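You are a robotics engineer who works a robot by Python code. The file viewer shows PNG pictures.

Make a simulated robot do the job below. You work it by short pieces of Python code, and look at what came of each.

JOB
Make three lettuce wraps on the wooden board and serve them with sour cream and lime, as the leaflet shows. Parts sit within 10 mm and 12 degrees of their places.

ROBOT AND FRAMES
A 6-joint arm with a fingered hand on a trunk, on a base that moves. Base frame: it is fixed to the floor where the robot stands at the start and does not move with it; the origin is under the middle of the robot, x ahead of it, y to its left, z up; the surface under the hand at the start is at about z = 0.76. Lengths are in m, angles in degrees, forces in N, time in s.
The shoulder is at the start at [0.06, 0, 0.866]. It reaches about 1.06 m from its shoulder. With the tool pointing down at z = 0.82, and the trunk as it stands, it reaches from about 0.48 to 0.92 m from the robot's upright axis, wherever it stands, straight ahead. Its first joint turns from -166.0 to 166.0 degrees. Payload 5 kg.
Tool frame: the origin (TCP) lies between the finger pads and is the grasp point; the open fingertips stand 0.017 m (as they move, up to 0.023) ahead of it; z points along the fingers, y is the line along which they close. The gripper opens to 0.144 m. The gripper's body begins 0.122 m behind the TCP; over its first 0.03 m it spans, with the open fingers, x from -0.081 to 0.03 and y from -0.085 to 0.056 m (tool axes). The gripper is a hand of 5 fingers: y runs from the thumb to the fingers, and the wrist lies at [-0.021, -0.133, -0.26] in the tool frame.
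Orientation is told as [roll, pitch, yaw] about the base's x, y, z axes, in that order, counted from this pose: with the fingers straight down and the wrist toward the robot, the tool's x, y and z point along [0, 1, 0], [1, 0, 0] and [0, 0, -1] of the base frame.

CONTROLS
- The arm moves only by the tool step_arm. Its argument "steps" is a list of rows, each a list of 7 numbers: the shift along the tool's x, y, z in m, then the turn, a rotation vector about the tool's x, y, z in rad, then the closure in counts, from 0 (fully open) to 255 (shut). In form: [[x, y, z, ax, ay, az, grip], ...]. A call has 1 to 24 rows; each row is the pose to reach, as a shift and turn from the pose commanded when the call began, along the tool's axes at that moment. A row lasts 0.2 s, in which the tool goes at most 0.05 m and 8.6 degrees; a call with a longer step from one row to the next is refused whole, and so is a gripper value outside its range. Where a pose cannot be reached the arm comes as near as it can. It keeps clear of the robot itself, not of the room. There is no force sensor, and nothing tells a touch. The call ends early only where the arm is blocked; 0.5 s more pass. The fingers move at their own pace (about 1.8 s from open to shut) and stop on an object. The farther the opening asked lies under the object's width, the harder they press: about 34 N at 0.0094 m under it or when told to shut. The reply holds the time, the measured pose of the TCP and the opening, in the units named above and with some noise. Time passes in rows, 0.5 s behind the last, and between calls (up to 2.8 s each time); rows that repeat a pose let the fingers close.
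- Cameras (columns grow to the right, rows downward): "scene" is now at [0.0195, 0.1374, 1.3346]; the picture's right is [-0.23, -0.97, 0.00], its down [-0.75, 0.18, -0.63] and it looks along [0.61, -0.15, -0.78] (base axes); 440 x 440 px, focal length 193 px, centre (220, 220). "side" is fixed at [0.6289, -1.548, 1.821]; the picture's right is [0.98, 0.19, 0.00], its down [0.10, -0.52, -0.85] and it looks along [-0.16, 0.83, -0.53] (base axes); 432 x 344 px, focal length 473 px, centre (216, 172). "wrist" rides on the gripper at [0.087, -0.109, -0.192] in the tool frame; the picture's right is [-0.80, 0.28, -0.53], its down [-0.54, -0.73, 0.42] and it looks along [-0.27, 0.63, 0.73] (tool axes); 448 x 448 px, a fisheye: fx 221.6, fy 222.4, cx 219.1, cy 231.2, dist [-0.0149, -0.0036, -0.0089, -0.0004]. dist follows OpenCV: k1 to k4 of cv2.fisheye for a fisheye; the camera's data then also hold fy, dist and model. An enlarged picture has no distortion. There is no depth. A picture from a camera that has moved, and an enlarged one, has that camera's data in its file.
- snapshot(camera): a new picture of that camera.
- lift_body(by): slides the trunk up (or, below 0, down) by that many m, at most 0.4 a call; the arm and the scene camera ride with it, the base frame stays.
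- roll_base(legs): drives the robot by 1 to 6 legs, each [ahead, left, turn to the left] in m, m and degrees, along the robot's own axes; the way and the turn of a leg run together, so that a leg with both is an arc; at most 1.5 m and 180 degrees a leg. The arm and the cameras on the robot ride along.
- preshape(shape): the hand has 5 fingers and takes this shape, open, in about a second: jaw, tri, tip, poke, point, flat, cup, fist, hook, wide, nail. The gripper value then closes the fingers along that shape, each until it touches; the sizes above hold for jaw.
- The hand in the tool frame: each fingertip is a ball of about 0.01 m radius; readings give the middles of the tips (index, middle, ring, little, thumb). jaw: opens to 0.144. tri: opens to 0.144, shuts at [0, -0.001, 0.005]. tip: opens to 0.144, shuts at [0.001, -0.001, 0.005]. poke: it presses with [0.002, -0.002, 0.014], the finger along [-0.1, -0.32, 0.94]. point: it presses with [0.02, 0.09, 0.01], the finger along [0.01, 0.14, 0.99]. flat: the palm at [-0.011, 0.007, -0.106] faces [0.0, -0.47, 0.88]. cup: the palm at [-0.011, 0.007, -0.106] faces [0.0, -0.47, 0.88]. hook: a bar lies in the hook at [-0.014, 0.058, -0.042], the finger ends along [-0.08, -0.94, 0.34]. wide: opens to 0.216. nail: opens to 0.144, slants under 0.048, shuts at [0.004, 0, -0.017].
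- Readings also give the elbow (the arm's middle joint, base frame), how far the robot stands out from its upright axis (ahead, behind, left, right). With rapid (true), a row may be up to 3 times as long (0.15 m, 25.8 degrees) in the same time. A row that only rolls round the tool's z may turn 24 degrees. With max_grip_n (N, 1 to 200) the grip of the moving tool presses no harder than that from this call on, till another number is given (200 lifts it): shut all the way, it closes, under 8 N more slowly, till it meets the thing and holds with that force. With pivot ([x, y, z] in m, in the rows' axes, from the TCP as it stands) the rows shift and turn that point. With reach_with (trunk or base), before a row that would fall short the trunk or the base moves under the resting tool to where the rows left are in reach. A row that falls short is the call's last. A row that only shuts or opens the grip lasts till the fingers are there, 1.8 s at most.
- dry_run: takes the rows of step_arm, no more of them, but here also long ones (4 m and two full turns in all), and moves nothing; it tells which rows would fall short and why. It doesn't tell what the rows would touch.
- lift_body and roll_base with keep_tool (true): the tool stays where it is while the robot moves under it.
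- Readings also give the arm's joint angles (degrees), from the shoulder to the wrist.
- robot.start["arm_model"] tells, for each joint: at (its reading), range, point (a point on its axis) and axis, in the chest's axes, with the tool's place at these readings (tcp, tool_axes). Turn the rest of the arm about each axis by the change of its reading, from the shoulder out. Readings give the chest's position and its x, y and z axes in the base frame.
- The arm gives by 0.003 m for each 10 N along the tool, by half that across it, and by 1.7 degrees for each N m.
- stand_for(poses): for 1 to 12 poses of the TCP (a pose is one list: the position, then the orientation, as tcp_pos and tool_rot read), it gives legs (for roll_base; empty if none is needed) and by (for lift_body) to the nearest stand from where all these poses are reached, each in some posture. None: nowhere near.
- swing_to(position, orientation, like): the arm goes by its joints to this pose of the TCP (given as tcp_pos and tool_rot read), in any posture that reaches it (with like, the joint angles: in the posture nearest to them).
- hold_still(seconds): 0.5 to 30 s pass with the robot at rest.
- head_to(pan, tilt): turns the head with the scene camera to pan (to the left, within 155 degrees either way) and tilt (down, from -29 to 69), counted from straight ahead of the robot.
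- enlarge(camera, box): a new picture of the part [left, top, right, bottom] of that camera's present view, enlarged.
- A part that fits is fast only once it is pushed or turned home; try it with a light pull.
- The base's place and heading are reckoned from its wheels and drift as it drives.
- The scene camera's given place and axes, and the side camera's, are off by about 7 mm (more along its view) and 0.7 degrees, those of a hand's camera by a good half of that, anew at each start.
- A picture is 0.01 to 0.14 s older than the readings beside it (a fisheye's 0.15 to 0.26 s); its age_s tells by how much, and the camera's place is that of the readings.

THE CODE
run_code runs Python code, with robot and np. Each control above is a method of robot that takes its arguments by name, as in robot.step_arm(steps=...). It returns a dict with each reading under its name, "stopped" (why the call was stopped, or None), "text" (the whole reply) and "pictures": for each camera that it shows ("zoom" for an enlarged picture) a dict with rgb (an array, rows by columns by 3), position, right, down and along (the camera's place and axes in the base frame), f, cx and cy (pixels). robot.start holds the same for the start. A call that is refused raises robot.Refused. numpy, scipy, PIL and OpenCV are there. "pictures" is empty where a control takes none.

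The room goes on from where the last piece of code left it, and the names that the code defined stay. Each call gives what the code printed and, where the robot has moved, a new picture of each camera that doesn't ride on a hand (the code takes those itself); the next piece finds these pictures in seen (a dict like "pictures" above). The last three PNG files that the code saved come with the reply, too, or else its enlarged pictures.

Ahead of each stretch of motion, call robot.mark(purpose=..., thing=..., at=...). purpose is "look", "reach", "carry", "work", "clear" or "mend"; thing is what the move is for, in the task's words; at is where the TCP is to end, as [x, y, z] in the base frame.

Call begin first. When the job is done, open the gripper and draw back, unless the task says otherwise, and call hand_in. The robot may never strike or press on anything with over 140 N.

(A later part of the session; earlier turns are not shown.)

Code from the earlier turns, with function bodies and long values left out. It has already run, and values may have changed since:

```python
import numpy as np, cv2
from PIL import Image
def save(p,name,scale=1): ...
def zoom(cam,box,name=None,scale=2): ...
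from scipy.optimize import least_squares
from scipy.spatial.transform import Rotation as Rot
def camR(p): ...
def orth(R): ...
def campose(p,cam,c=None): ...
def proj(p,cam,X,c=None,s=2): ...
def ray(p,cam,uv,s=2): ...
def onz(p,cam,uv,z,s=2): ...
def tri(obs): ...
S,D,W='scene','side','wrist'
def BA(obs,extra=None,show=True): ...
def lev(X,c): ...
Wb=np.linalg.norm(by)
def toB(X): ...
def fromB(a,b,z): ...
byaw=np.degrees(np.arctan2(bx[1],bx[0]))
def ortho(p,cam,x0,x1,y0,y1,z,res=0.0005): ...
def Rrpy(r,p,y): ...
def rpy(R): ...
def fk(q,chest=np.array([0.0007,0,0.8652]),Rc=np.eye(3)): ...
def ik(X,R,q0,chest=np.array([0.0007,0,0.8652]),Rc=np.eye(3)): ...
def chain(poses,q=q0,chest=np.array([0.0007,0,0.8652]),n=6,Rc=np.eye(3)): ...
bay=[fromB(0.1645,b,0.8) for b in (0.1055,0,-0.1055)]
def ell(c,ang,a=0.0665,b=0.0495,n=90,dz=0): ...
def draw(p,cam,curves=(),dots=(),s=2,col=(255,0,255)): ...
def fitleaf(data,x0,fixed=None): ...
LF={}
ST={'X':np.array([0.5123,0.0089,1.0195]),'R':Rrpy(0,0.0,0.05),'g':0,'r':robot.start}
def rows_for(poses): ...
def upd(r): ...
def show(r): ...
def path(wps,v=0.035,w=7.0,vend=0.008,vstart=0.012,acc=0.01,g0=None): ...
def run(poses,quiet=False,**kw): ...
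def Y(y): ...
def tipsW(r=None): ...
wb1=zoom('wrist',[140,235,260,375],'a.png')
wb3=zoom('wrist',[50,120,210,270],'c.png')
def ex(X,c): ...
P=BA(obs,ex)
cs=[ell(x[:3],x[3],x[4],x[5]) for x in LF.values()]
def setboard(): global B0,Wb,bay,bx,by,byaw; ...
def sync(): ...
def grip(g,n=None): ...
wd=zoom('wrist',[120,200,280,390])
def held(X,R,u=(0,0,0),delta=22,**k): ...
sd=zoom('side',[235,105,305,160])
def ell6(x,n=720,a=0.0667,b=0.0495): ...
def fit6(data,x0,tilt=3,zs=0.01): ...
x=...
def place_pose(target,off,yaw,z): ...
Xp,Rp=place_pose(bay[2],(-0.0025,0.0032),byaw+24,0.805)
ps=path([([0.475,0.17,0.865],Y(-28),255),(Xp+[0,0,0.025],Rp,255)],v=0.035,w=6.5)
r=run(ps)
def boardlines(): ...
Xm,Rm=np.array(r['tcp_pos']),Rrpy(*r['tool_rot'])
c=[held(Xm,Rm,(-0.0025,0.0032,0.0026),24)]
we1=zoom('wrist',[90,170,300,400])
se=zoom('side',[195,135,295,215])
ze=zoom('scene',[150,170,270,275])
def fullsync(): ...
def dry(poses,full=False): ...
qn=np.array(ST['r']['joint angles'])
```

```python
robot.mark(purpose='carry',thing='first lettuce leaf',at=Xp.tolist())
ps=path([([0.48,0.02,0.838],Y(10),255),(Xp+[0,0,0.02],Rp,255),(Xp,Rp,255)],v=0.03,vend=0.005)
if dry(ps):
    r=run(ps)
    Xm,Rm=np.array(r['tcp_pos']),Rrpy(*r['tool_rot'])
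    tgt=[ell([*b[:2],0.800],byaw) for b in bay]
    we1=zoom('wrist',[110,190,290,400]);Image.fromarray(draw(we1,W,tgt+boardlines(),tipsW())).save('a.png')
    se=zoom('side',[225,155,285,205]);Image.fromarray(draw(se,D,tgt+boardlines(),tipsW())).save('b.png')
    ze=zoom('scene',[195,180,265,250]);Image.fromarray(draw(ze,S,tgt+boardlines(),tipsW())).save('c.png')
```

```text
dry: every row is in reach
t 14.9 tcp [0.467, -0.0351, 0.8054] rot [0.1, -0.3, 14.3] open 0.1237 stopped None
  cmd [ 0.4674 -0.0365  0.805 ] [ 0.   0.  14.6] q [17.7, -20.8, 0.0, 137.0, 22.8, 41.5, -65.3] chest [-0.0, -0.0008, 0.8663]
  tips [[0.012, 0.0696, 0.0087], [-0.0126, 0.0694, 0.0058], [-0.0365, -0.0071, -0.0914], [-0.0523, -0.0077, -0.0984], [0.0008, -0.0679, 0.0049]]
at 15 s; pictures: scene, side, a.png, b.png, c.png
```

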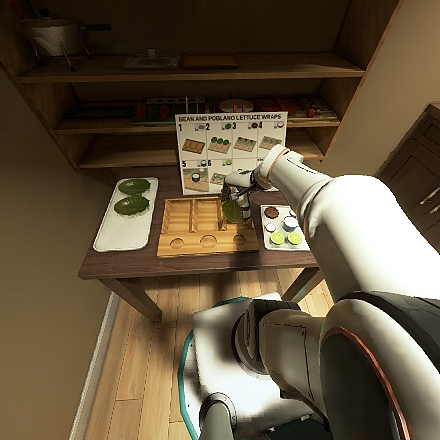

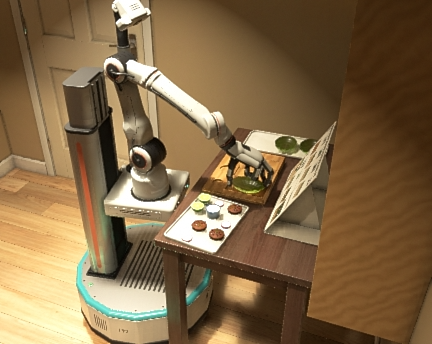

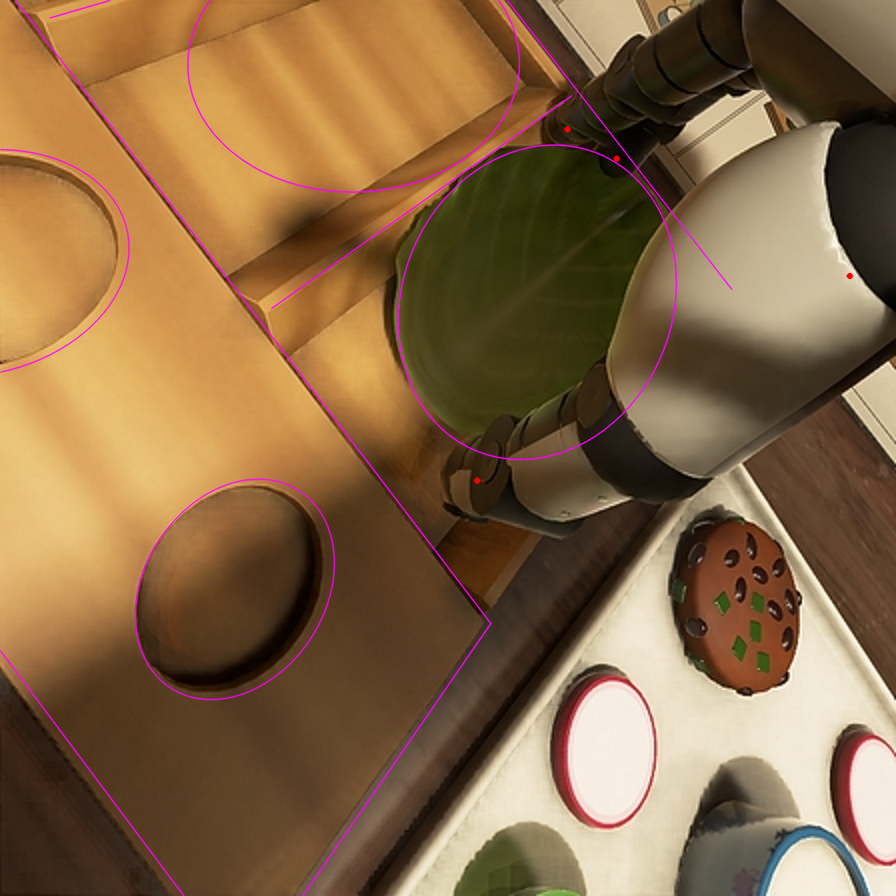

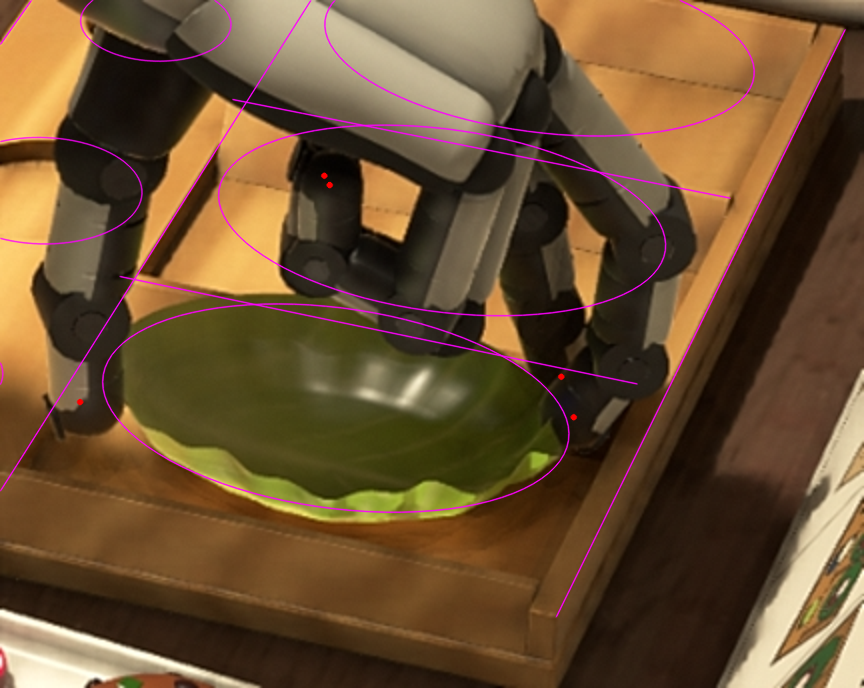

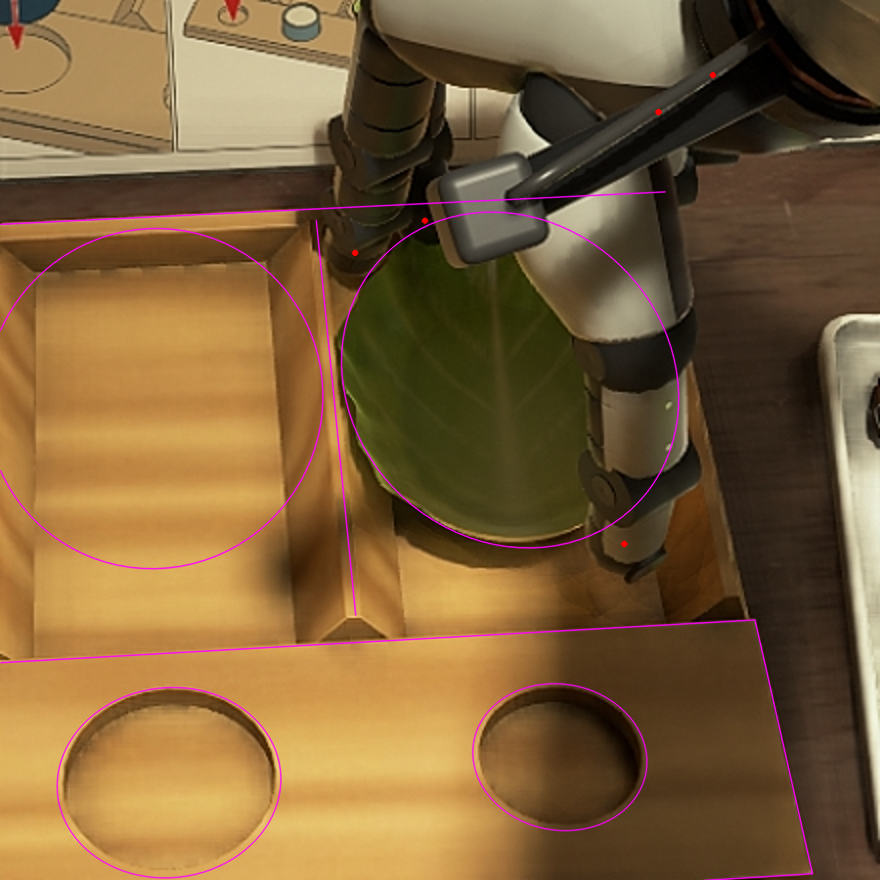

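```python
robot.mark(purpose='clear',thing='first lettuce leaf',at=(ST['X']+[0,0,0.035]).tolist())
r=grip(18)
yaw1=-96.5+20
G1=np.array([LF[1][0],LF[1][1],0.7915])
X=ST['X']
ps=path([(X+[0,0,0.028],ST['R'],10),([0.51,0.08,0.86],Y(2),0),([0.57,0.25,0.87],Y(-45),0),([G1[0],G1[1],0.835],Y(yaw1),0)],v=0.04,w=7.5,vstart=0.008); print(len(ps))
if dry(ps):
    robot.mark(purpose='reach',thing='second lettuce leaf',at=G1.tolist())
    r=run(ps)
    wf=zoom('wrist',[90,170,280,390]);Image.fromarray(draw(wf,W,cs[1:],tipsW())).save('a.png')
    sf=zoom('side',[225,110,305,205]);Image.fromarray(draw(sf,D,tgt[2:]+cs[1:],tipsW())).save('b.png')
    zf=zoom('scene',[195,180,265,250]);Image.fromarray(draw(zf,S,tgt+boardlines())).save('c.png')
```

```text
t 17.6 tcp [0.4681, -0.0348, 0.8043] rot [0.1, -0.4, 14.1] open 0.1326 stopped None
  cmd [ 0.4674 -0.0365  0.805 ] [ 0.   0.  14.6] q [17.6, -20.9, 0.0, 137.2, 22.7, 41.3, -64.9] chest [-0.0001, -0.0008, 0.8663]
  tips [[0.0124, 0.0716, 0.0076], [-0.0129, 0.0749, 0.0058], [-0.0348, -0.0081, -0.089], [-0.0529, -0.0094, -0.0957], [0.0006, -0.0743, 0.0052]]
19
dry: every row is in reach
t 22.6 tcp [0.5938, 0.3423, 0.8361] rot [0.3, -0.1, -76.7] open 0.1374 stopped None
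  cmd [0.5919 0.3418 0.835 ] [  0.    0.  -76.5] q [-44.1, 39.8, 0.0, 57.7, -76.7, 126.7, 74.9] chest [0.0005, 0.0014, 0.8655]
  tips [[0.0113, 0.0795, 0.0049], [-0.013, 0.0824, 0.0051], [-0.0353, -0.0105, -0.0788], [-0.0521, -0.0115, -0.0879], [-0.0004, -0.0833, 0.0032]]
at 25 s; pictures: scene, side, a.png, b.png, c.png
```

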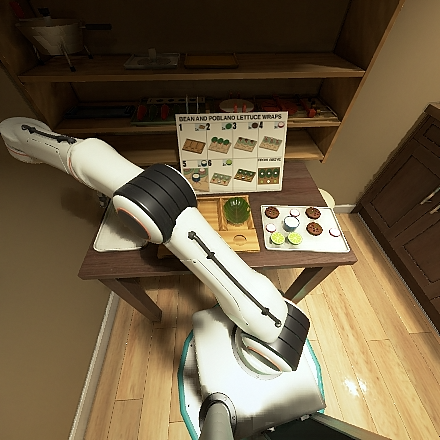

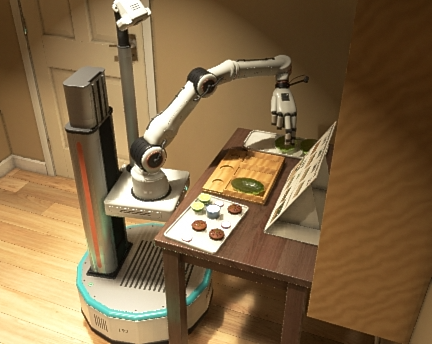

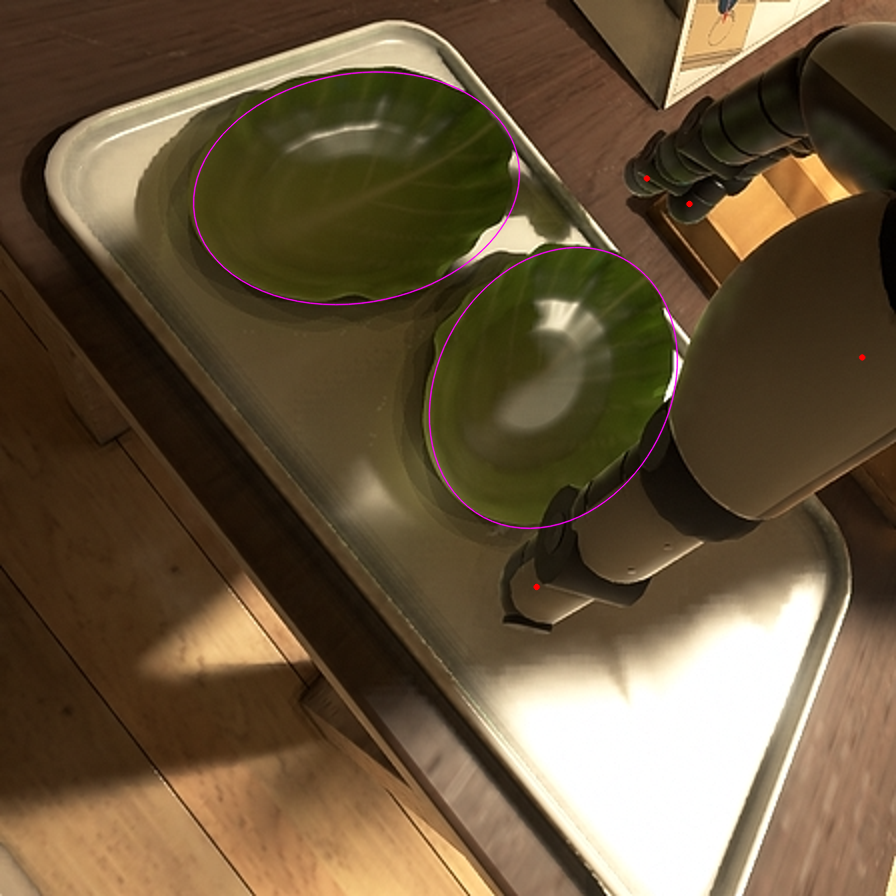

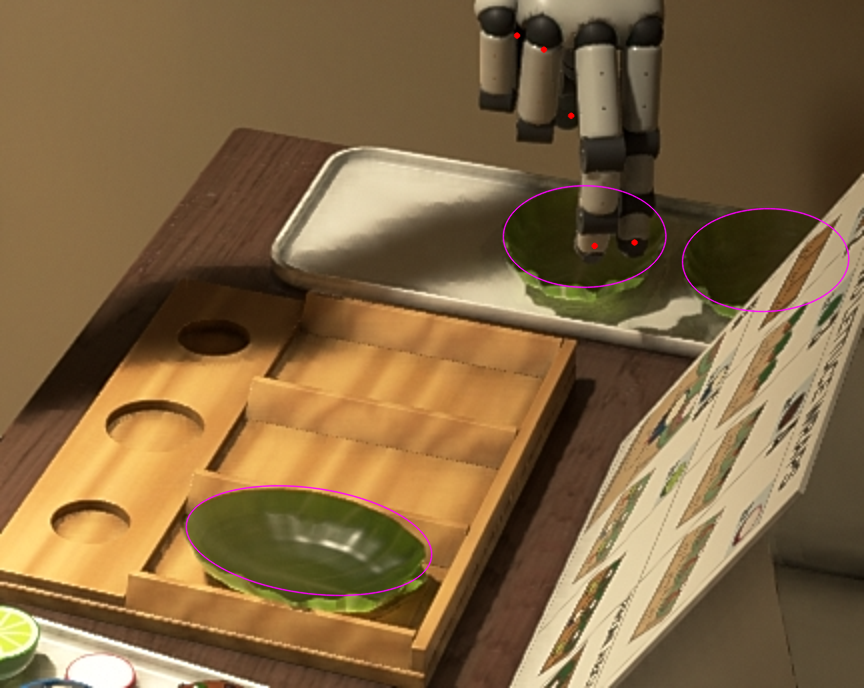

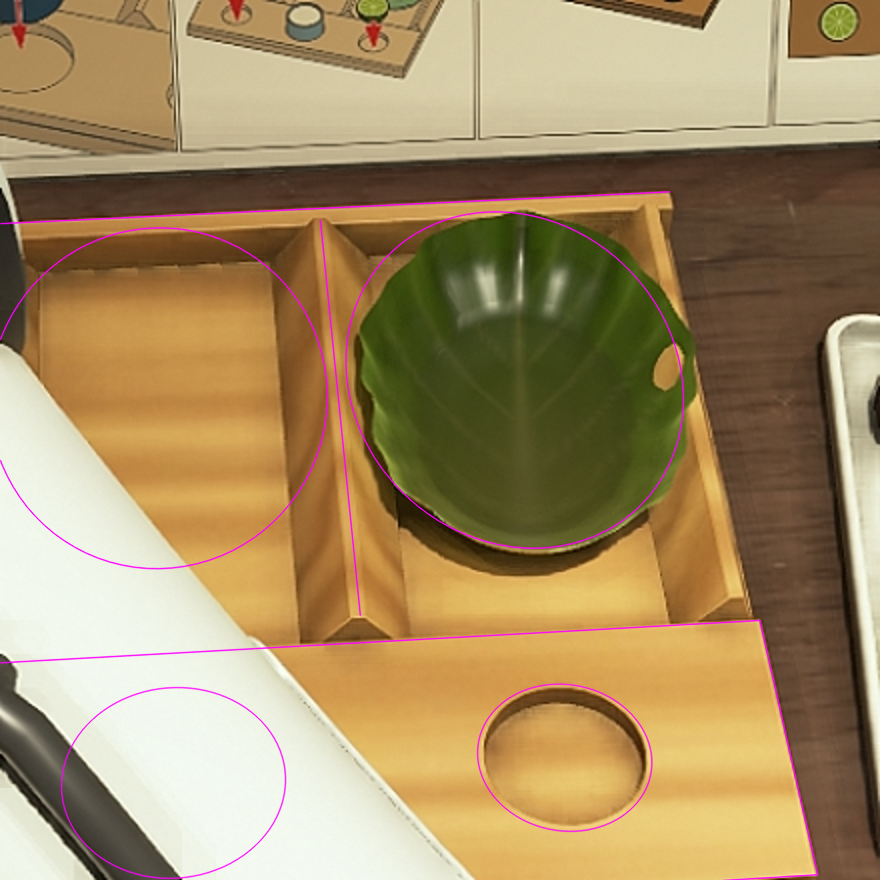

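```python
def vein(p,cam,a,za,b,zb):
    A=onz(p,cam,a,za);B=onz(p,cam,b,zb);d=B-A;return np.round(np.degrees(np.arctan2(d[1],d[0])),1),A.round(4),B.round(4)
print('placed',vein(zf,S,(526,480),0.776,(521,320),0.776),vein(zf,S,(526,480),0.776,(521,214),0.795))
x=fit6([(zf,S,[(521,211),(470,217),(420,240),(385,295),(360,340),(368,400),(385,465),(430,515),(480,540),(540,549),(600,535),(660,500),(690,440),(696,370),(670,310),(620,250),(570,222)]),
        (sf,D,[(187,530),(205,500),(260,488),(330,494),(390,513),(425,545),(415,580),(370,598),(310,598),(250,580),(205,555)])],[*bay[2][:2],0.798,-12,0,0])
print(x.round(4),toB(x[:3]).round(4),x[3]-byaw)
print('leaf0',vein(wb1,W,(370,370),0.769,(490,255),0.769),vein(wb1,W,(370,370),0.769,(618,152),0.788))
print('leaf1',vein(wb3,W,(600,665),0.769,(815,545),0.788))
print('leaf2',vein(wb3,W,(400,412),0.769,(655,357),0.788),vein(wf,W,(310,215),0.769,(497,123),0.788))
g=lambda p:np.uint8(np.clip((p['rgb']/255.)**0.6*300,0,255))
wg=zoom('wrist',[150,215,260,345]); wg2=dict(wg,rgb=g(wg)); Image.fromarray(draw(wg2,W,cs[1:],tipsW())).save('a.png')
```

```text
placed (np.float64(-15.2), array([ 0.4485, -0.0369,  0.776 ]), array([ 0.5112, -0.0539,  0.776 ])) (np.float64(-14.7), array([ 0.4485, -0.0369,  0.776 ]), array([ 0.5383, -0.0606,  0.795 ]))
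[  0.4696  -0.0414   0.8005 -12.9863  -0.2886   0.0523] [ 0.1631 -0.1084  0.8005] -3.5698549897563225
leaf0 (np.float64(-95.6), array([0.4825, 0.3921, 0.769 ]), array([0.4778, 0.3451, 0.769 ])) (np.float64(-96.4), array([0.4825, 0.3921, 0.769 ]), array([0.4724, 0.302 , 0.788 ]))
leaf1 (np.float64(-96.9), array([0.5959, 0.3713, 0.769 ]), array([0.5843, 0.2747, 0.788 ]))
leaf2 (np.float64(-104.7), array([0.7085, 0.362 , 0.769 ]), array([0.6848, 0.2714, 0.788 ])) (np.float64(-104.1), array([0.7128, 0.3578, 0.769 ]), array([0.6904, 0.2686, 0.788 ]))
at 27 s; pictures: a.png
```

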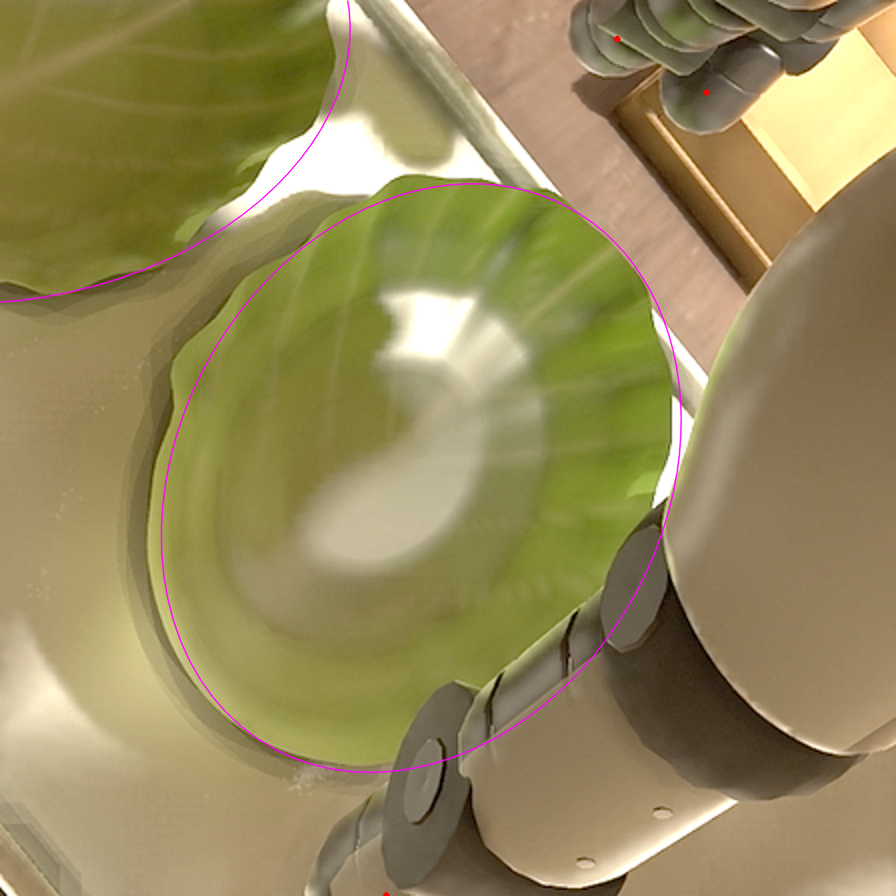

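```python
yaw1=-82
G1=np.array([0.5925,0.3418,0.7915])
ps=path([([G1[0],G1[1],0.815],Y(yaw1),0),(G1,Y(yaw1),0)],v=0.025,vend=0.005)
if dry(ps):
    robot.mark(purpose='reach',thing='second lettuce leaf',at=G1.tolist())
    r=run(ps); r=grip(255,5)
    if 0.11<r['opening']<0.14:
        robot.mark(purpose='carry',thing='second lettuce leaf',at=bay[1].tolist())
        r=run(path([(ST['X']+[0,0,0.05],Y(yaw1),255)],v=0.02,vstart=0.005,acc=0.006))
Xm,Rm=np.array(r['tcp_pos']),Rrpy(*r['tool_rot'])
c=[held(Xm,Rm,(0,0.002,0.002),15)]
def bright(p): return dict(p,rgb=np.uint8(np.clip((p['rgb']/255.)**0.6*290,0,255)))
wd=zoom('wrist',[160,205,270,335]);Image.fromarray(draw(bright(wd),W,c,tipsW())).save('b.png')
sd=zoom('side',[262,115,322,162]);Image.fromarray(draw(bright(sd),D,c,tipsW())).save('c.png')
```

```text
dry: every row is in reach
t 30.6 tcp [0.594, 0.3427, 0.7928] rot [0.2, 0.1, -82.1] open 0.1374 stopped None
  cmd [0.5925 0.3418 0.7915] [  0.   0. -82.] q [-43.7, 43.1, 0.0, 58.4, -73.7, 125.2, 82.2] chest [0.0005, 0.0014, 0.8655]
  tips [[0.0113, 0.0795, 0.0049], [-0.013, 0.0824, 0.0051], [-0.0353, -0.0105, -0.0788], [-0.0521, -0.0115, -0.0879], [-0.0004, -0.0833, 0.0032]]
t 31.8 tcp [0.5935, 0.343, 0.7915] rot [0.2, 0.1, -82.1] open 0.1252 stopped None
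  cmd [0.5925 0.3418 0.7915] [  0.   0. -82.] q [-43.7, 43.1, 0.0, 58.3, -73.7, 125.2, 82.2] chest [0.0006, 0.0014, 0.8654]
  tips [[0.0118, 0.074, 0.0064], [-0.013, 0.0703, 0.0062], [-0.0353, -0.0105, -0.0788], [-0.0521, -0.0115, -0.0879], [-0.0005, -0.0736, 0.004]]
t 33.5 tcp [0.5929, 0.3441, 0.8426] rot [0.2, 0.1, -82.1] open 0.1119 stopped None
  cmd [0.5925 0.3418 0.8415] [  0.   0. -82.] q [-43.7, 42.5, 0.0, 52.4, -80.7, 134.7, 72.6] chest [0.0006, 0.0014, 0.8654]
  tips [[0.0127, 0.0709, 0.0057], [-0.0134, 0.0681, 0.0052], [-0.0361, -0.0071, -0.0899], [-0.0517, -0.0083, -0.0977], [-0.0001, -0.0661, 0.0039]]
at 33 s; pictures: scene, side, b.png, c.png
```

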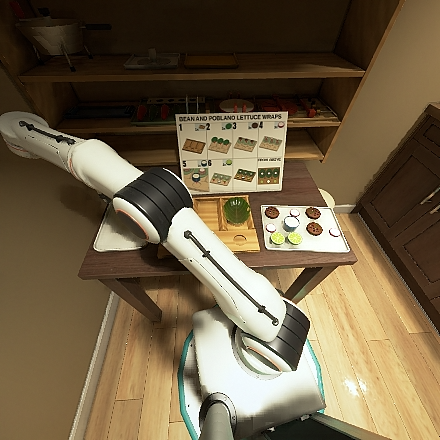

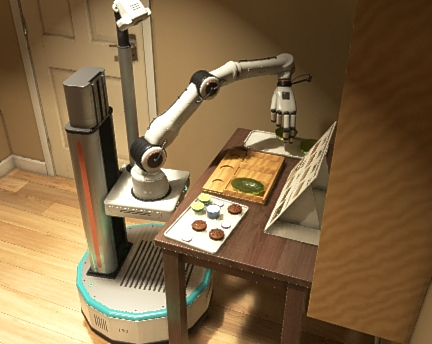

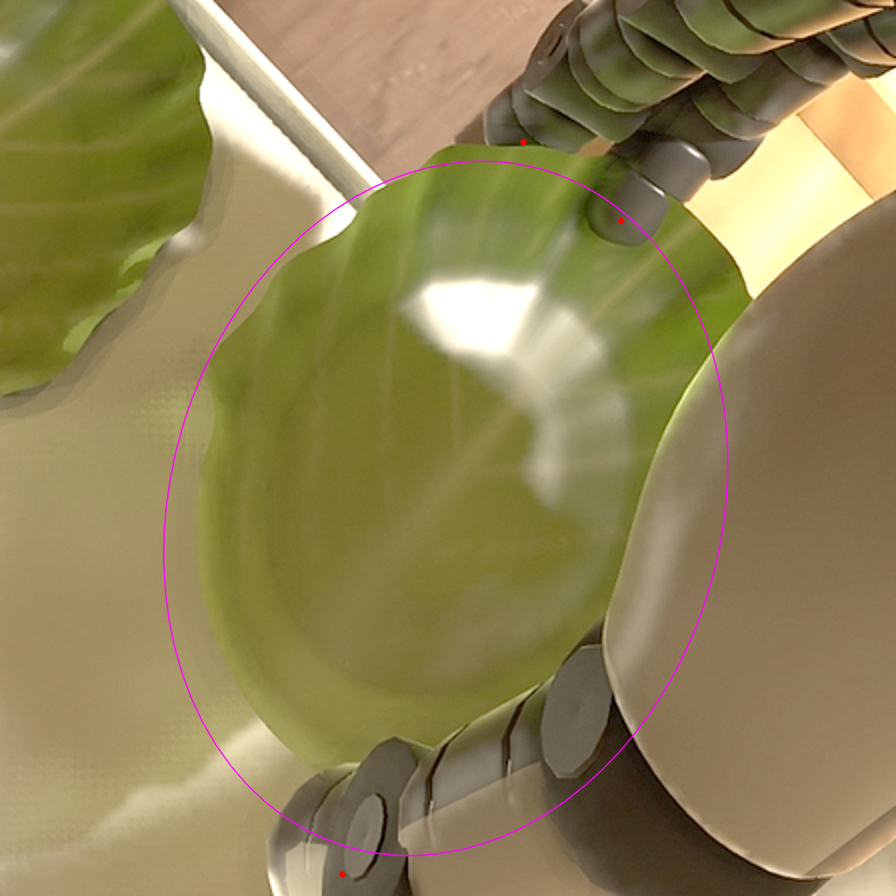

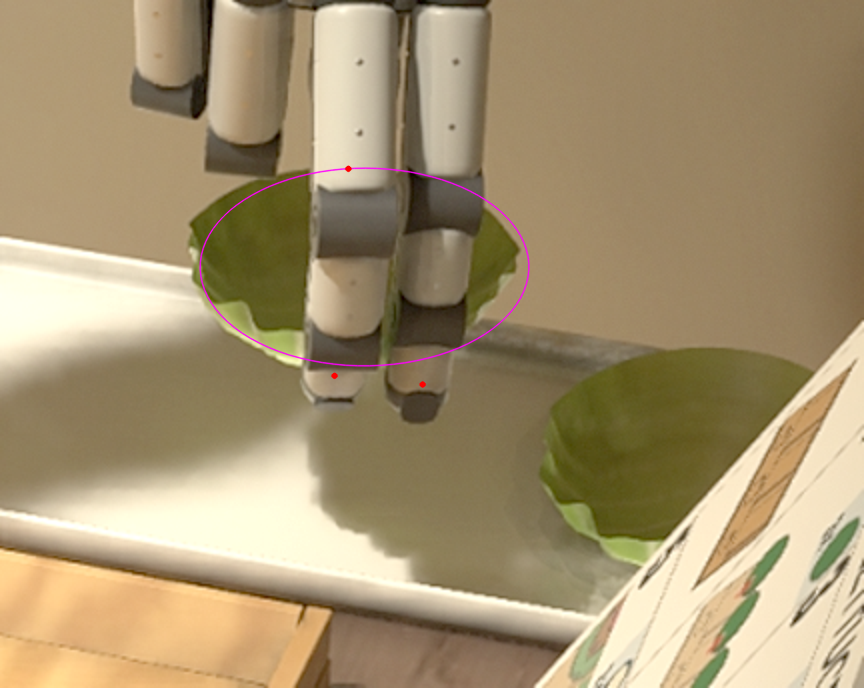

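```python
x=fit6([(wd,W,[(213,360),(200,480),(203,590),(235,680),(300,760),(280,265),(345,230),(385,185),(445,146),(550,152),(690,210),(735,262),(752,298)]),
        (sd,D,[(189,228),(220,193),(270,176),(305,170),(490,212),(520,250),(192,275),(220,302),(265,330),(300,332),(505,280),(475,315)])],[*Xm,-97,0,0],tilt=15)
print(x.round(4),'in tool',(Rm.T@(x[:3]-Xm)).round(4))
Image.fromarray(draw(bright(wd),W,[ell6(x)])).save('a.png')
Image.fromarray(draw(bright(sd),D,[ell6(x)])).save('b.png')
Rl=Rot.from_euler('xyz',[x[4],x[5],x[3]],degrees=True).as_matrix()
def onplane(p,cam,uv,o0,n):
    o,d=ray(p,cam,uv); return o+d*((o0-o)@n)/(d@n)
A=onplane(wd,W,(350,600),x[:3]-0.022*Rl[:,2],Rl[:,2]);B=onplane(wd,W,(510,410),x[:3]-0.022*Rl[:,2],Rl[:,2]);C=onplane(wd,W,(705,228),x[:3]-0.003*Rl[:,2],Rl[:,2])
for Q in (A,B,C): print((Rl.T@(Q-x[:3])).round(4))
```

```text
[   0.5901    0.3371    0.8474 -103.7264   -1.4416   -2.0451] in tool [-0.0037  0.0066 -0.0049]
[-0.0341 -0.0002 -0.022 ]
[ 0.0156  0.0021 -0.022 ]
[ 0.0685  0.002  -0.003 ]
at 33 s; pictures: a.png, b.png
```

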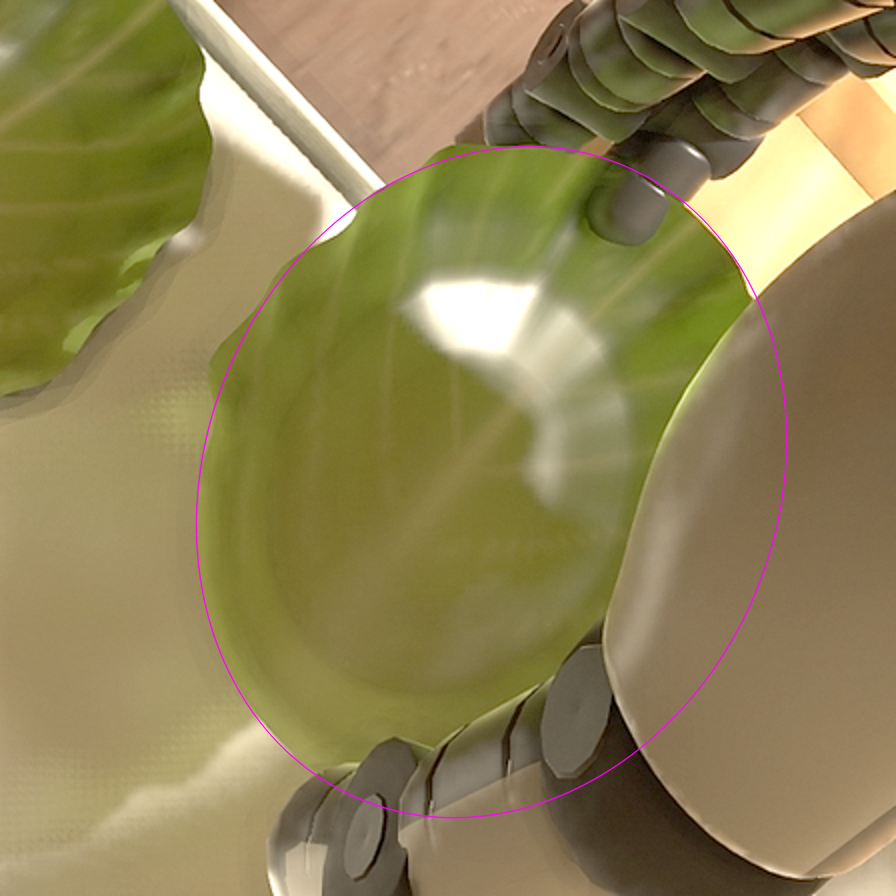

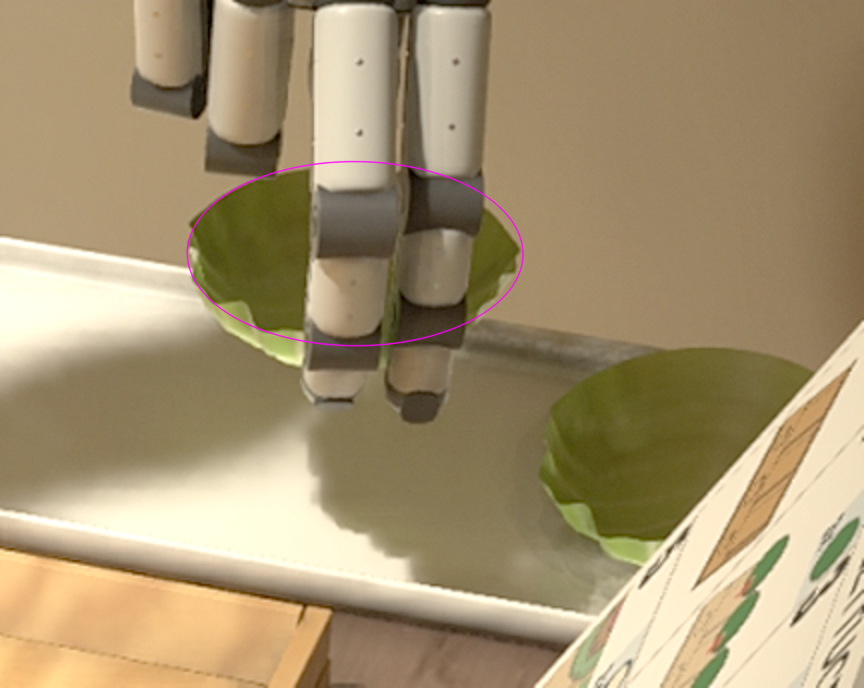

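```python
Xp,Rp=place_pose(bay[1],(-0.0037,0.0066),byaw+21.5,0.802)
ps=path([([0.53,0.22,0.858],Y(-33),255),(Xp+[0.002,0.006,0.026],Y(byaw+20),255),(Xp,Rp,255)],v=0.035,w=6.5,vend=0.005); print(len(ps))
if dry(ps):
    robot.mark(purpose='carry',thing='second lettuce leaf',at=Xp.tolist())
    r=run(ps)
    we1=zoom('wrist',[130,190,290,370]);Image.fromarray(draw(bright(we1),W,tgt+boardlines(),tipsW())).save('a.png')
    se=zoom('side',[225,145,285,195]);Image.fromarray(draw(bright(se),D,tgt,tipsW())).save('b.png')
    ze=zoom('scene',[175,180,245,250]);Image.fromarray(draw(bright(ze),S,tgt+boardlines(),tipsW())).save('c.png')
```

```text
19
dry: every row is in reach
t 38.3 tcp [0.4813, 0.0698, 0.8008] rot [0.0, 0.0, 12.1] open 0.1132 stopped None
  cmd [0.481  0.0677 0.802 ] [ 0.   0.  12.1] q [-3.9, -20.8, 0.0, 137.3, 2.8, 31.5, -24.3] chest [-0.0013, 0.0005, 0.8662]
  tips [[0.0127, 0.0709, 0.0057], [-0.0127, 0.0665, 0.0045], [-0.0361, -0.0071, -0.0899], [-0.0517, -0.0083, -0.0977], [-0.0001, -0.0661, 0.0039]]
at 38 s; pictures: scene, side, a.png, b.png, c.png
```

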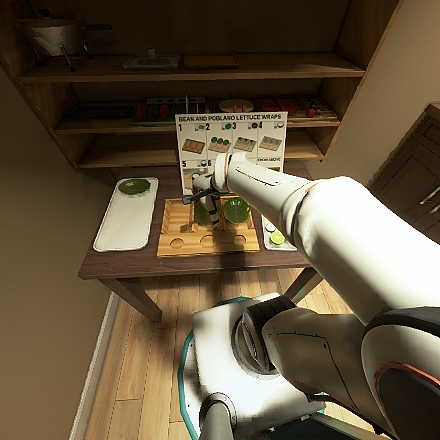

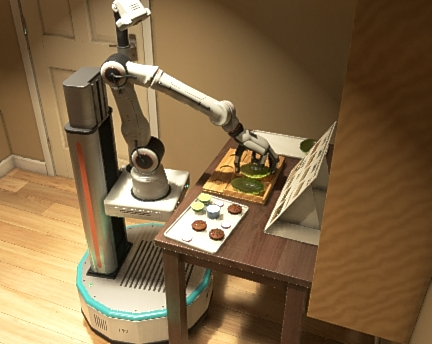

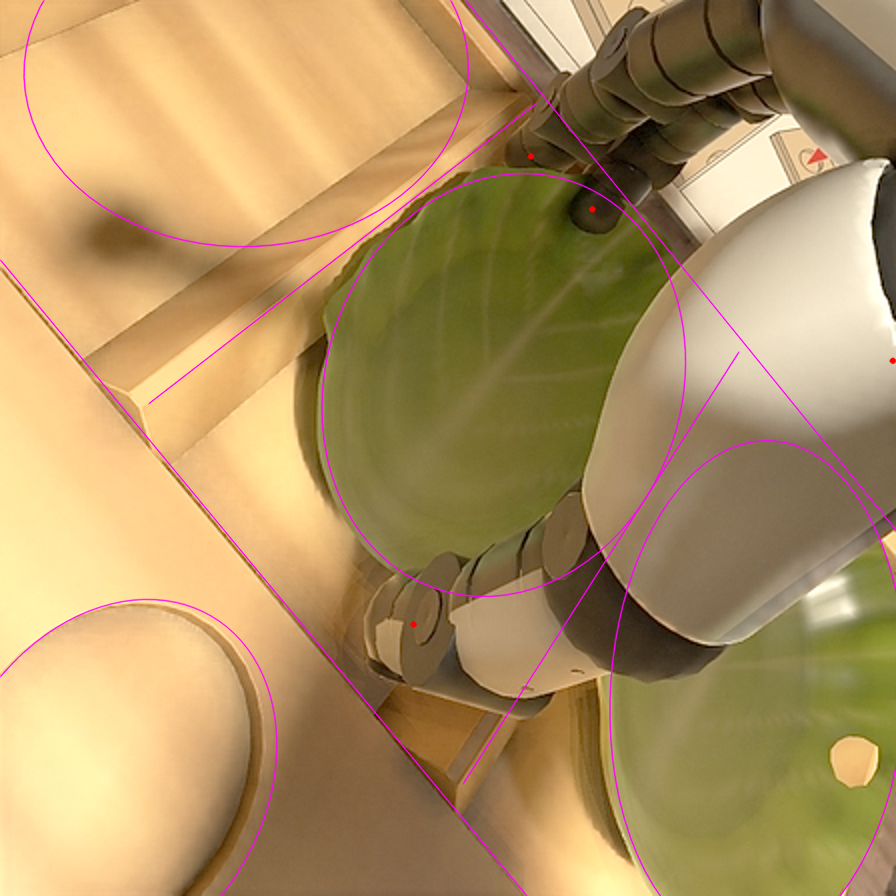

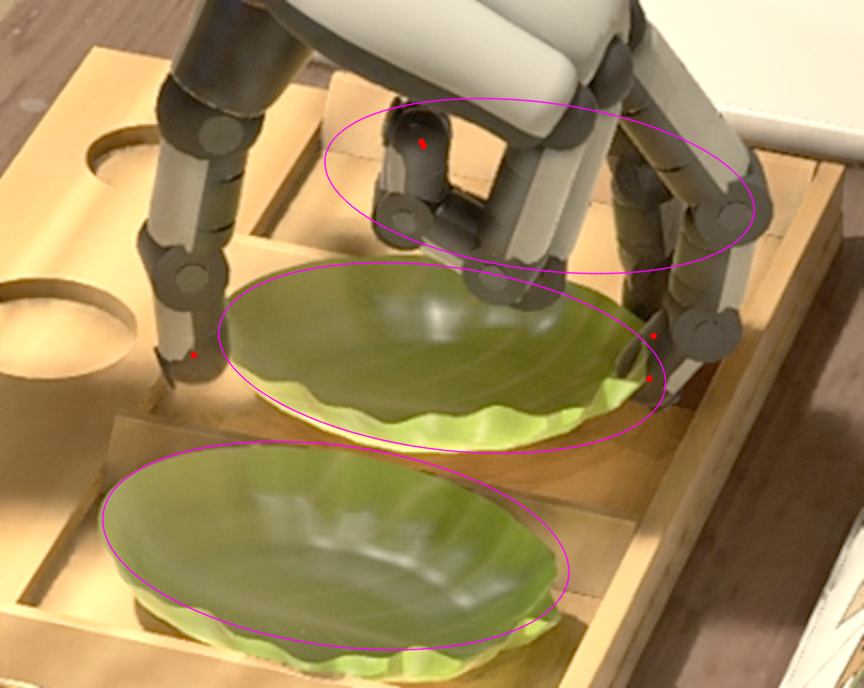

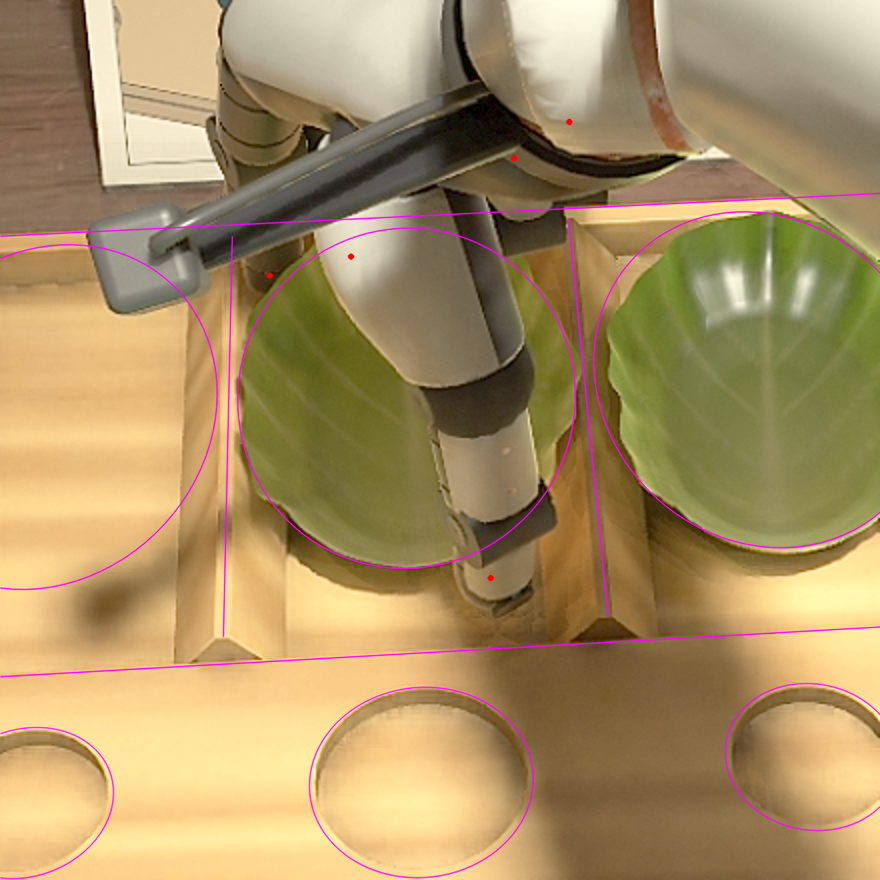

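```python
qn=np.array(ST['r']['joint angles'])
for dz in (0.06,0.09,0.12):
    print(dz)
    chain([('via',[0.6,0.3,0.86],[0,0,-50]),('l3 up',[0.7,0.335,0.835],[0,0,-84]),('l3',[0.7035,0.336,0.793],[0,0,-84]),('via',[0.58,0.28,0.85],[0,0,-40]),('L',bay[0],[0,0,15]),
    ('p1',P['p1'],[0,0,30]),('R',bay[2],[0,0,30]),('M',bay[1],[0,0,30]),('lime1',P['lime1'],[0,0,80]),('hR',P['hR']+[0,0,.02],[0,0,80]),('hM',P['hM']+[0,0,.02],[0,0,80]),('hL',P['hL']+[0,0,.02],[0,0,80])],q=qn,chest=np.array([0,0,0.866+dz]),n=4)
```

```text
0.06
via [-42.  26.  85. -65.  89.  78.] err 0.0 worst 0.0 min|q5| 35 elbow [0.2  0.12 1.23] wr [0.5  0.39 1.12]
l3 up [-38.  71.  12. -94. 147.  53.] err 7.4 worst 7.4 min|q5| 98 elbow [0.33 0.21 1.  ] wr [0.65 0.46 1.1 ]
l3 [-38.  74.  12. -90. 143.  58.] err 4.9 worst 6.7 min|q5| 143 elbow [0.34 0.21 0.99] wr [0.66 0.46 1.05]
via [-41.  18.  97. -63.  76.  78.] err 0.0 worst 0.0 min|q5| 76 elbow [0.17 0.1  1.25] wr [0.46 0.35 1.11]
L [-20.  -7. 135. -15.  18.   9.] err 0.0 worst 0.0 min|q5| 18 elbow [ 0.05 -0.    1.28] wr [0.38 0.11 1.06]
p1 [  43.    1.  130.   34.   57. -122.] err 0.0 worst 0.0 min|q5| 21 elbow [ 0.09 -0.03  1.28] wr [ 0.34 -0.26  1.04]
R [  22.   -9.  137.   38.   45. -100.] err 0.0 worst 0.0 min|q5| 45 elbow [0.04 0.01 1.28] wr [ 0.37 -0.12  1.06]
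M [  3. -10. 138.  38.  32. -78.] err 0.0 worst 0.0 min|q5| 32 elbow [0.04 0.   1.28] wr [ 0.38 -0.02  1.06]
lime1 [  47.   -0.  129.    2.   92. -168.] err 0.0 worst 0.0 min|q5| 50 elbow [ 0.09 -0.03  1.28] wr [ 0.32 -0.28  1.05]
hR [  28.  -10.  138.   14.   83. -151.] err 0.0 worst 0.0 min|q5| 83 elbow [0.04 0.01 1.28] wr [ 0.35 -0.15  1.06]
hM [   9.  -13.  140.   24.   71. -134.] err 0.0 worst 0.0 min|q5| 71 elbow [0.02 0.01 1.28] wr [ 0.36 -0.05  1.06]
hL [ -10.  -10.  137.   33.   58. -117.] err 0.0 worst 0.0 min|q5| 58 elbow [ 0.04 -0.    1.28] wr [0.38 0.06 1.06]
0.09
via [-42.  27.  87. -64.  85.  82.] err 0.0 worst 0.0 min|q5| 34 elbow [0.21 0.13 1.25] wr [0.5  0.39 1.12]
l3 up [-38.  73.  12. -92. 145.  56.] err 4.2 worst 4.2 min|q5| 94 elbow [0.34 0.21 1.02] wr [0.66 0.46 1.1 ]
l3 [-38.  76.  12. -87. 140.  61.] err 2.6 worst 3.7 min|q5| 140 elbow [0.34 0.21 1.  ] wr [0.66 0.46 1.05]
via [-41.  20.  99. -63.  73.  82.] err 0.0 worst 0.0 min|q5| 73 elbow [0.18 0.1  1.28] wr [0.46 0.35 1.11]
L [-20.  -4. 137. -18.  12.  16.] err 0.0 worst 0.0 min|q5| 12 elbow [0.07 0.   1.31] wr [0.38 0.11 1.06]
p1 [  43.    4.  131.   38.   54. -126.] err 0.0 worst 0.0 min|q5| 16 elbow [ 0.11 -0.04  1.31] wr [ 0.34 -0.26  1.04]
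R [  22.   -6.  139.   45.   41. -106.] err 0.0 worst 0.0 min|q5| 41 elbow [ 0.06 -0.    1.31] wr [ 0.37 -0.12  1.06]
M [  3.  -7. 140.  47.  28. -87.] err 0.0 worst 0.0 min|q5| 28 elbow [ 0.06 -0.    1.31] wr [ 0.38 -0.02  1.06]
lime1 [  47.    3.  131.    5.   87. -168.] err 0.0 worst 0.0 min|q5| 46 elbow [ 0.1  -0.04  1.31] wr [ 0.32 -0.28  1.05]
hR [  28.   -7.  139.   17.   78. -152.] err 0.0 worst 0.0 min|q5| 78 elbow [0.06 0.   1.31] wr [ 0.35 -0.15  1.06]
hM [   9.   -9.  142.   28.   66. -137.] err 0.0 worst 0.0 min|q5| 66 elbow [0.04 0.   1.31] wr [ 0.36 -0.05  1.06]
hL [ -10.   -6.  139.   38.   54. -121.] err 0.0 worst 0.0 min|q5| 54 elbow [ 0.06 -0.    1.31] wr [0.38 0.06 1.06]
0.12
via [-42.  29.  89. -64.  82.  85.] err 0.0 worst 0.0 min|q5| 33 elbow [0.21 0.14 1.28] wr [0.5  0.39 1.12]
l3 up [-38.  76.  12. -89. 143.  59.] err 1.7 worst 1.7 min|q5| 91 elbow [0.34 0.21 1.04] wr [0.66 0.46 1.1 ]
l3 [-37.  79.  12. -85. 138.  64.] err 1.0 worst 1.4 min|q5| 138 elbow [0.34 0.22 1.02] wr [0.67 0.47 1.05]
via [-41.  22. 101. -63.  69.  86.] err 0.0 worst 0.0 min|q5| 69 elbow [0.19 0.11 1.3 ] wr [0.46 0.35 1.11]
L [-20.   0. 138. -31.   6.  31.] err 0.0 worst 0.0 min|q5| 6 elbow [0.1  0.01 1.34] wr [0.38 0.11 1.06]
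p1 [  43.    8.  132.   43.   51. -130.] err 0.0 worst 0.0 min|q5| 12 elbow [ 0.12 -0.06  1.33] wr [ 0.34 -0.26  1.04]
R [  22.   -2.  140.   52.   38. -113.] err 0.0 worst 0.0 min|q5| 38 elbow [ 0.09 -0.01  1.34] wr [ 0.37 -0.12  1.06]
M [  3.  -3. 141.  59.  25. -98.] err 0.0 worst 0.0 min|q5| 25 elbow [ 0.08 -0.    1.34] wr [ 0.38 -0.02  1.06]
lime1 [  47.    7.  132.    8.   82. -169.] err 0.0 worst 0.0 min|q5| 42 elbow [ 0.11 -0.06  1.33] wr [ 0.32 -0.28  1.05]
hR [  28.   -3.  141.   20.   73. -154.] err 0.0 worst 0.0 min|q5| 73 elbow [ 0.08 -0.01  1.34] wr [ 0.35 -0.15  1.06]
hM [   9.   -5.  144.   32.   62. -140.] err 0.0 worst 0.0 min|q5| 62 elbow [ 0.07 -0.    1.34] wr [ 0.36 -0.05  1.06]
hL [ -10.   -2.  141.   43.   50. -126.] err 0.0 worst 0.0 min|q5| 50 elbow [0.08 0.   1.34] wr [0.38 0.06 1.06]
at 38 s; pictures: none, as the robot has not moved
```

```python
for roll,d in ((8,24),(10,22),(10,25)):
    print(roll,d)
    chain([('via',[0.6,0.3,0.86],[0,0,-50]),('l3 up',[0.7035,0.336,0.835],[roll,0,-104.4+d]),('l3',[0.7035,0.336,0.793],[roll,0,-104.4+d])],q=qn,chest=np.array([0,0.001,0.866]),n=4)
G2=np.array([0.7035,0.336,0.793]); R2=Rrpy(10,0,-104.4+24)
X=ST['X']
ps=path([(X+[0,0.002,0.028],ST['R'],4),([0.53,0.2,0.86],Rrpy(2,0,-15),0),([0.63,0.31,0.86],Rrpy(7,0,-55),0),([G2[0]-0.003,G2[1],0.828],R2,0)],v=0.04,w=7.5,vstart=0.008); print(len(ps))
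ok=dry(ps+[(G2,R2,0)])
if ok:
    robot.mark(purpose='clear',thing='second lettuce leaf',at=(X+[0,0,0.03]).tolist())
    r=grip(16)
    ps=path([(X+[0,0.002,0.028],ST['R'],4),([0.53,0.2,0.86],Rrpy(2,0,-15),0),([0.63,0.31,0.86],Rrpy(7,0,-55),0),([G2[0]-0.003,G2[1],0.828],R2,0)],v=0.04,w=7.5,vstart=0.008)
    robot.mark(purpose='reach',thing='third lettuce leaf',at=G2.tolist())
    r=run(ps)
    wf=zoom('wrist',[140,205,270,375]);Image.fromarray(draw(bright(wf),W,cs[2:],tipsW())).save('a.png')
    sf=zoom('side',[225,145,285,195]);Image.fromarray(draw(bright(sf),D,tgt)).save('b.png')
    zf=zoom('scene',[185,180,255,250]);Image.fromarray(draw(zf,S,tgt+boardlines())).save('c.png')
```

```text
8 24
via [-42.  23.  80. -67.  96.  70.] err 0.0 worst 0.0 min|q5| 38 elbow [0.19 0.12 1.18] wr [0.5  0.39 1.12]
l3 up [-39.  58.  28. -85. 132.  67.] err 0.0 worst 0.0 min|q5| 102 elbow [0.31 0.2  1.02] wr [0.62 0.46 1.09]
l3 [-39.  56.  37. -78. 123.  78.] err 0.0 worst 0.0 min|q5| 123 elbow [0.3  0.2  1.03] wr [0.62 0.46 1.05]
10 22
via [-42.  23.  80. -67.  96.  70.] err 0.0 worst 0.0 min|q5| 38 elbow [0.19 0.12 1.18] wr [0.5  0.39 1.12]
l3 up [-39.  56.  31. -84. 130.  72.] err 0.0 worst 0.0 min|q5| 102 elbow [0.3  0.2  1.03] wr [0.62 0.46 1.09]
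l3 [-39.  55.  39. -78. 121.  82.] err 0.0 worst 0.0 min|q5| 121 elbow [0.3  0.2  1.04] wr [0.62 0.46 1.05]
10 25
via [-42.  23.  80. -67.  96.  70.] err 0.0 worst 0.0 min|q5| 38 elbow [0.19 0.12 1.18] wr [0.5  0.39 1.12]
l3 up [-39.  53.  37. -80. 124.  75.] err 0.0 worst 0.0 min|q5| 101 elbow [0.3  0.19 1.05] wr [0.61 0.45 1.09]
l3 [-39.  53.  44. -75. 116.  84.] err 0.0 worst 0.0 min|q5| 116 elbow [0.3  0.19 1.05] wr [0.61 0.45 1.05]
18
dry: every row is in reach
t 39.8 tcp [0.481, 0.0697, 0.801] rot [0.0, -0.1, 12.1] open 0.1325 stopped None
  cmd [0.481  0.0677 0.802 ] [ 0.   0.  12.1] q [-3.9, -20.9, 0.0, 137.4, 2.8, 31.5, -24.2] chest [-0.0014, 0.0005, 0.8662]
  tips [[0.0124, 0.0851, 0.0036], [-0.0136, 0.0774, 0.0048], [-0.0357, -0.0088, -0.0823], [-0.0522, -0.0113, -0.0896], [0.0003, -0.0789, 0.004]]
t 44.9 tcp [0.7008, 0.3375, 0.8306] rot [10.1, 0.1, -80.3] open 0.1424 stopped None
  cmd [0.7005 0.336  0.828 ] [ 10.    0.  -80.4] q [-39.5, 52.5, 0.0, 38.3, -79.7, 123.6, 77.4] chest [-0.0004, 0.0016, 0.8655]
  tips [[0.0116, 0.0776, 0.0062], [-0.0121, 0.082, 0.0052], [-0.0365, -0.0098, -0.0792], [-0.0515, -0.011, -0.0885], [-0.0004, -0.0833, 0.0031]]
at 45 s; pictures: scene, side, a.png, b.png, c.png
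```

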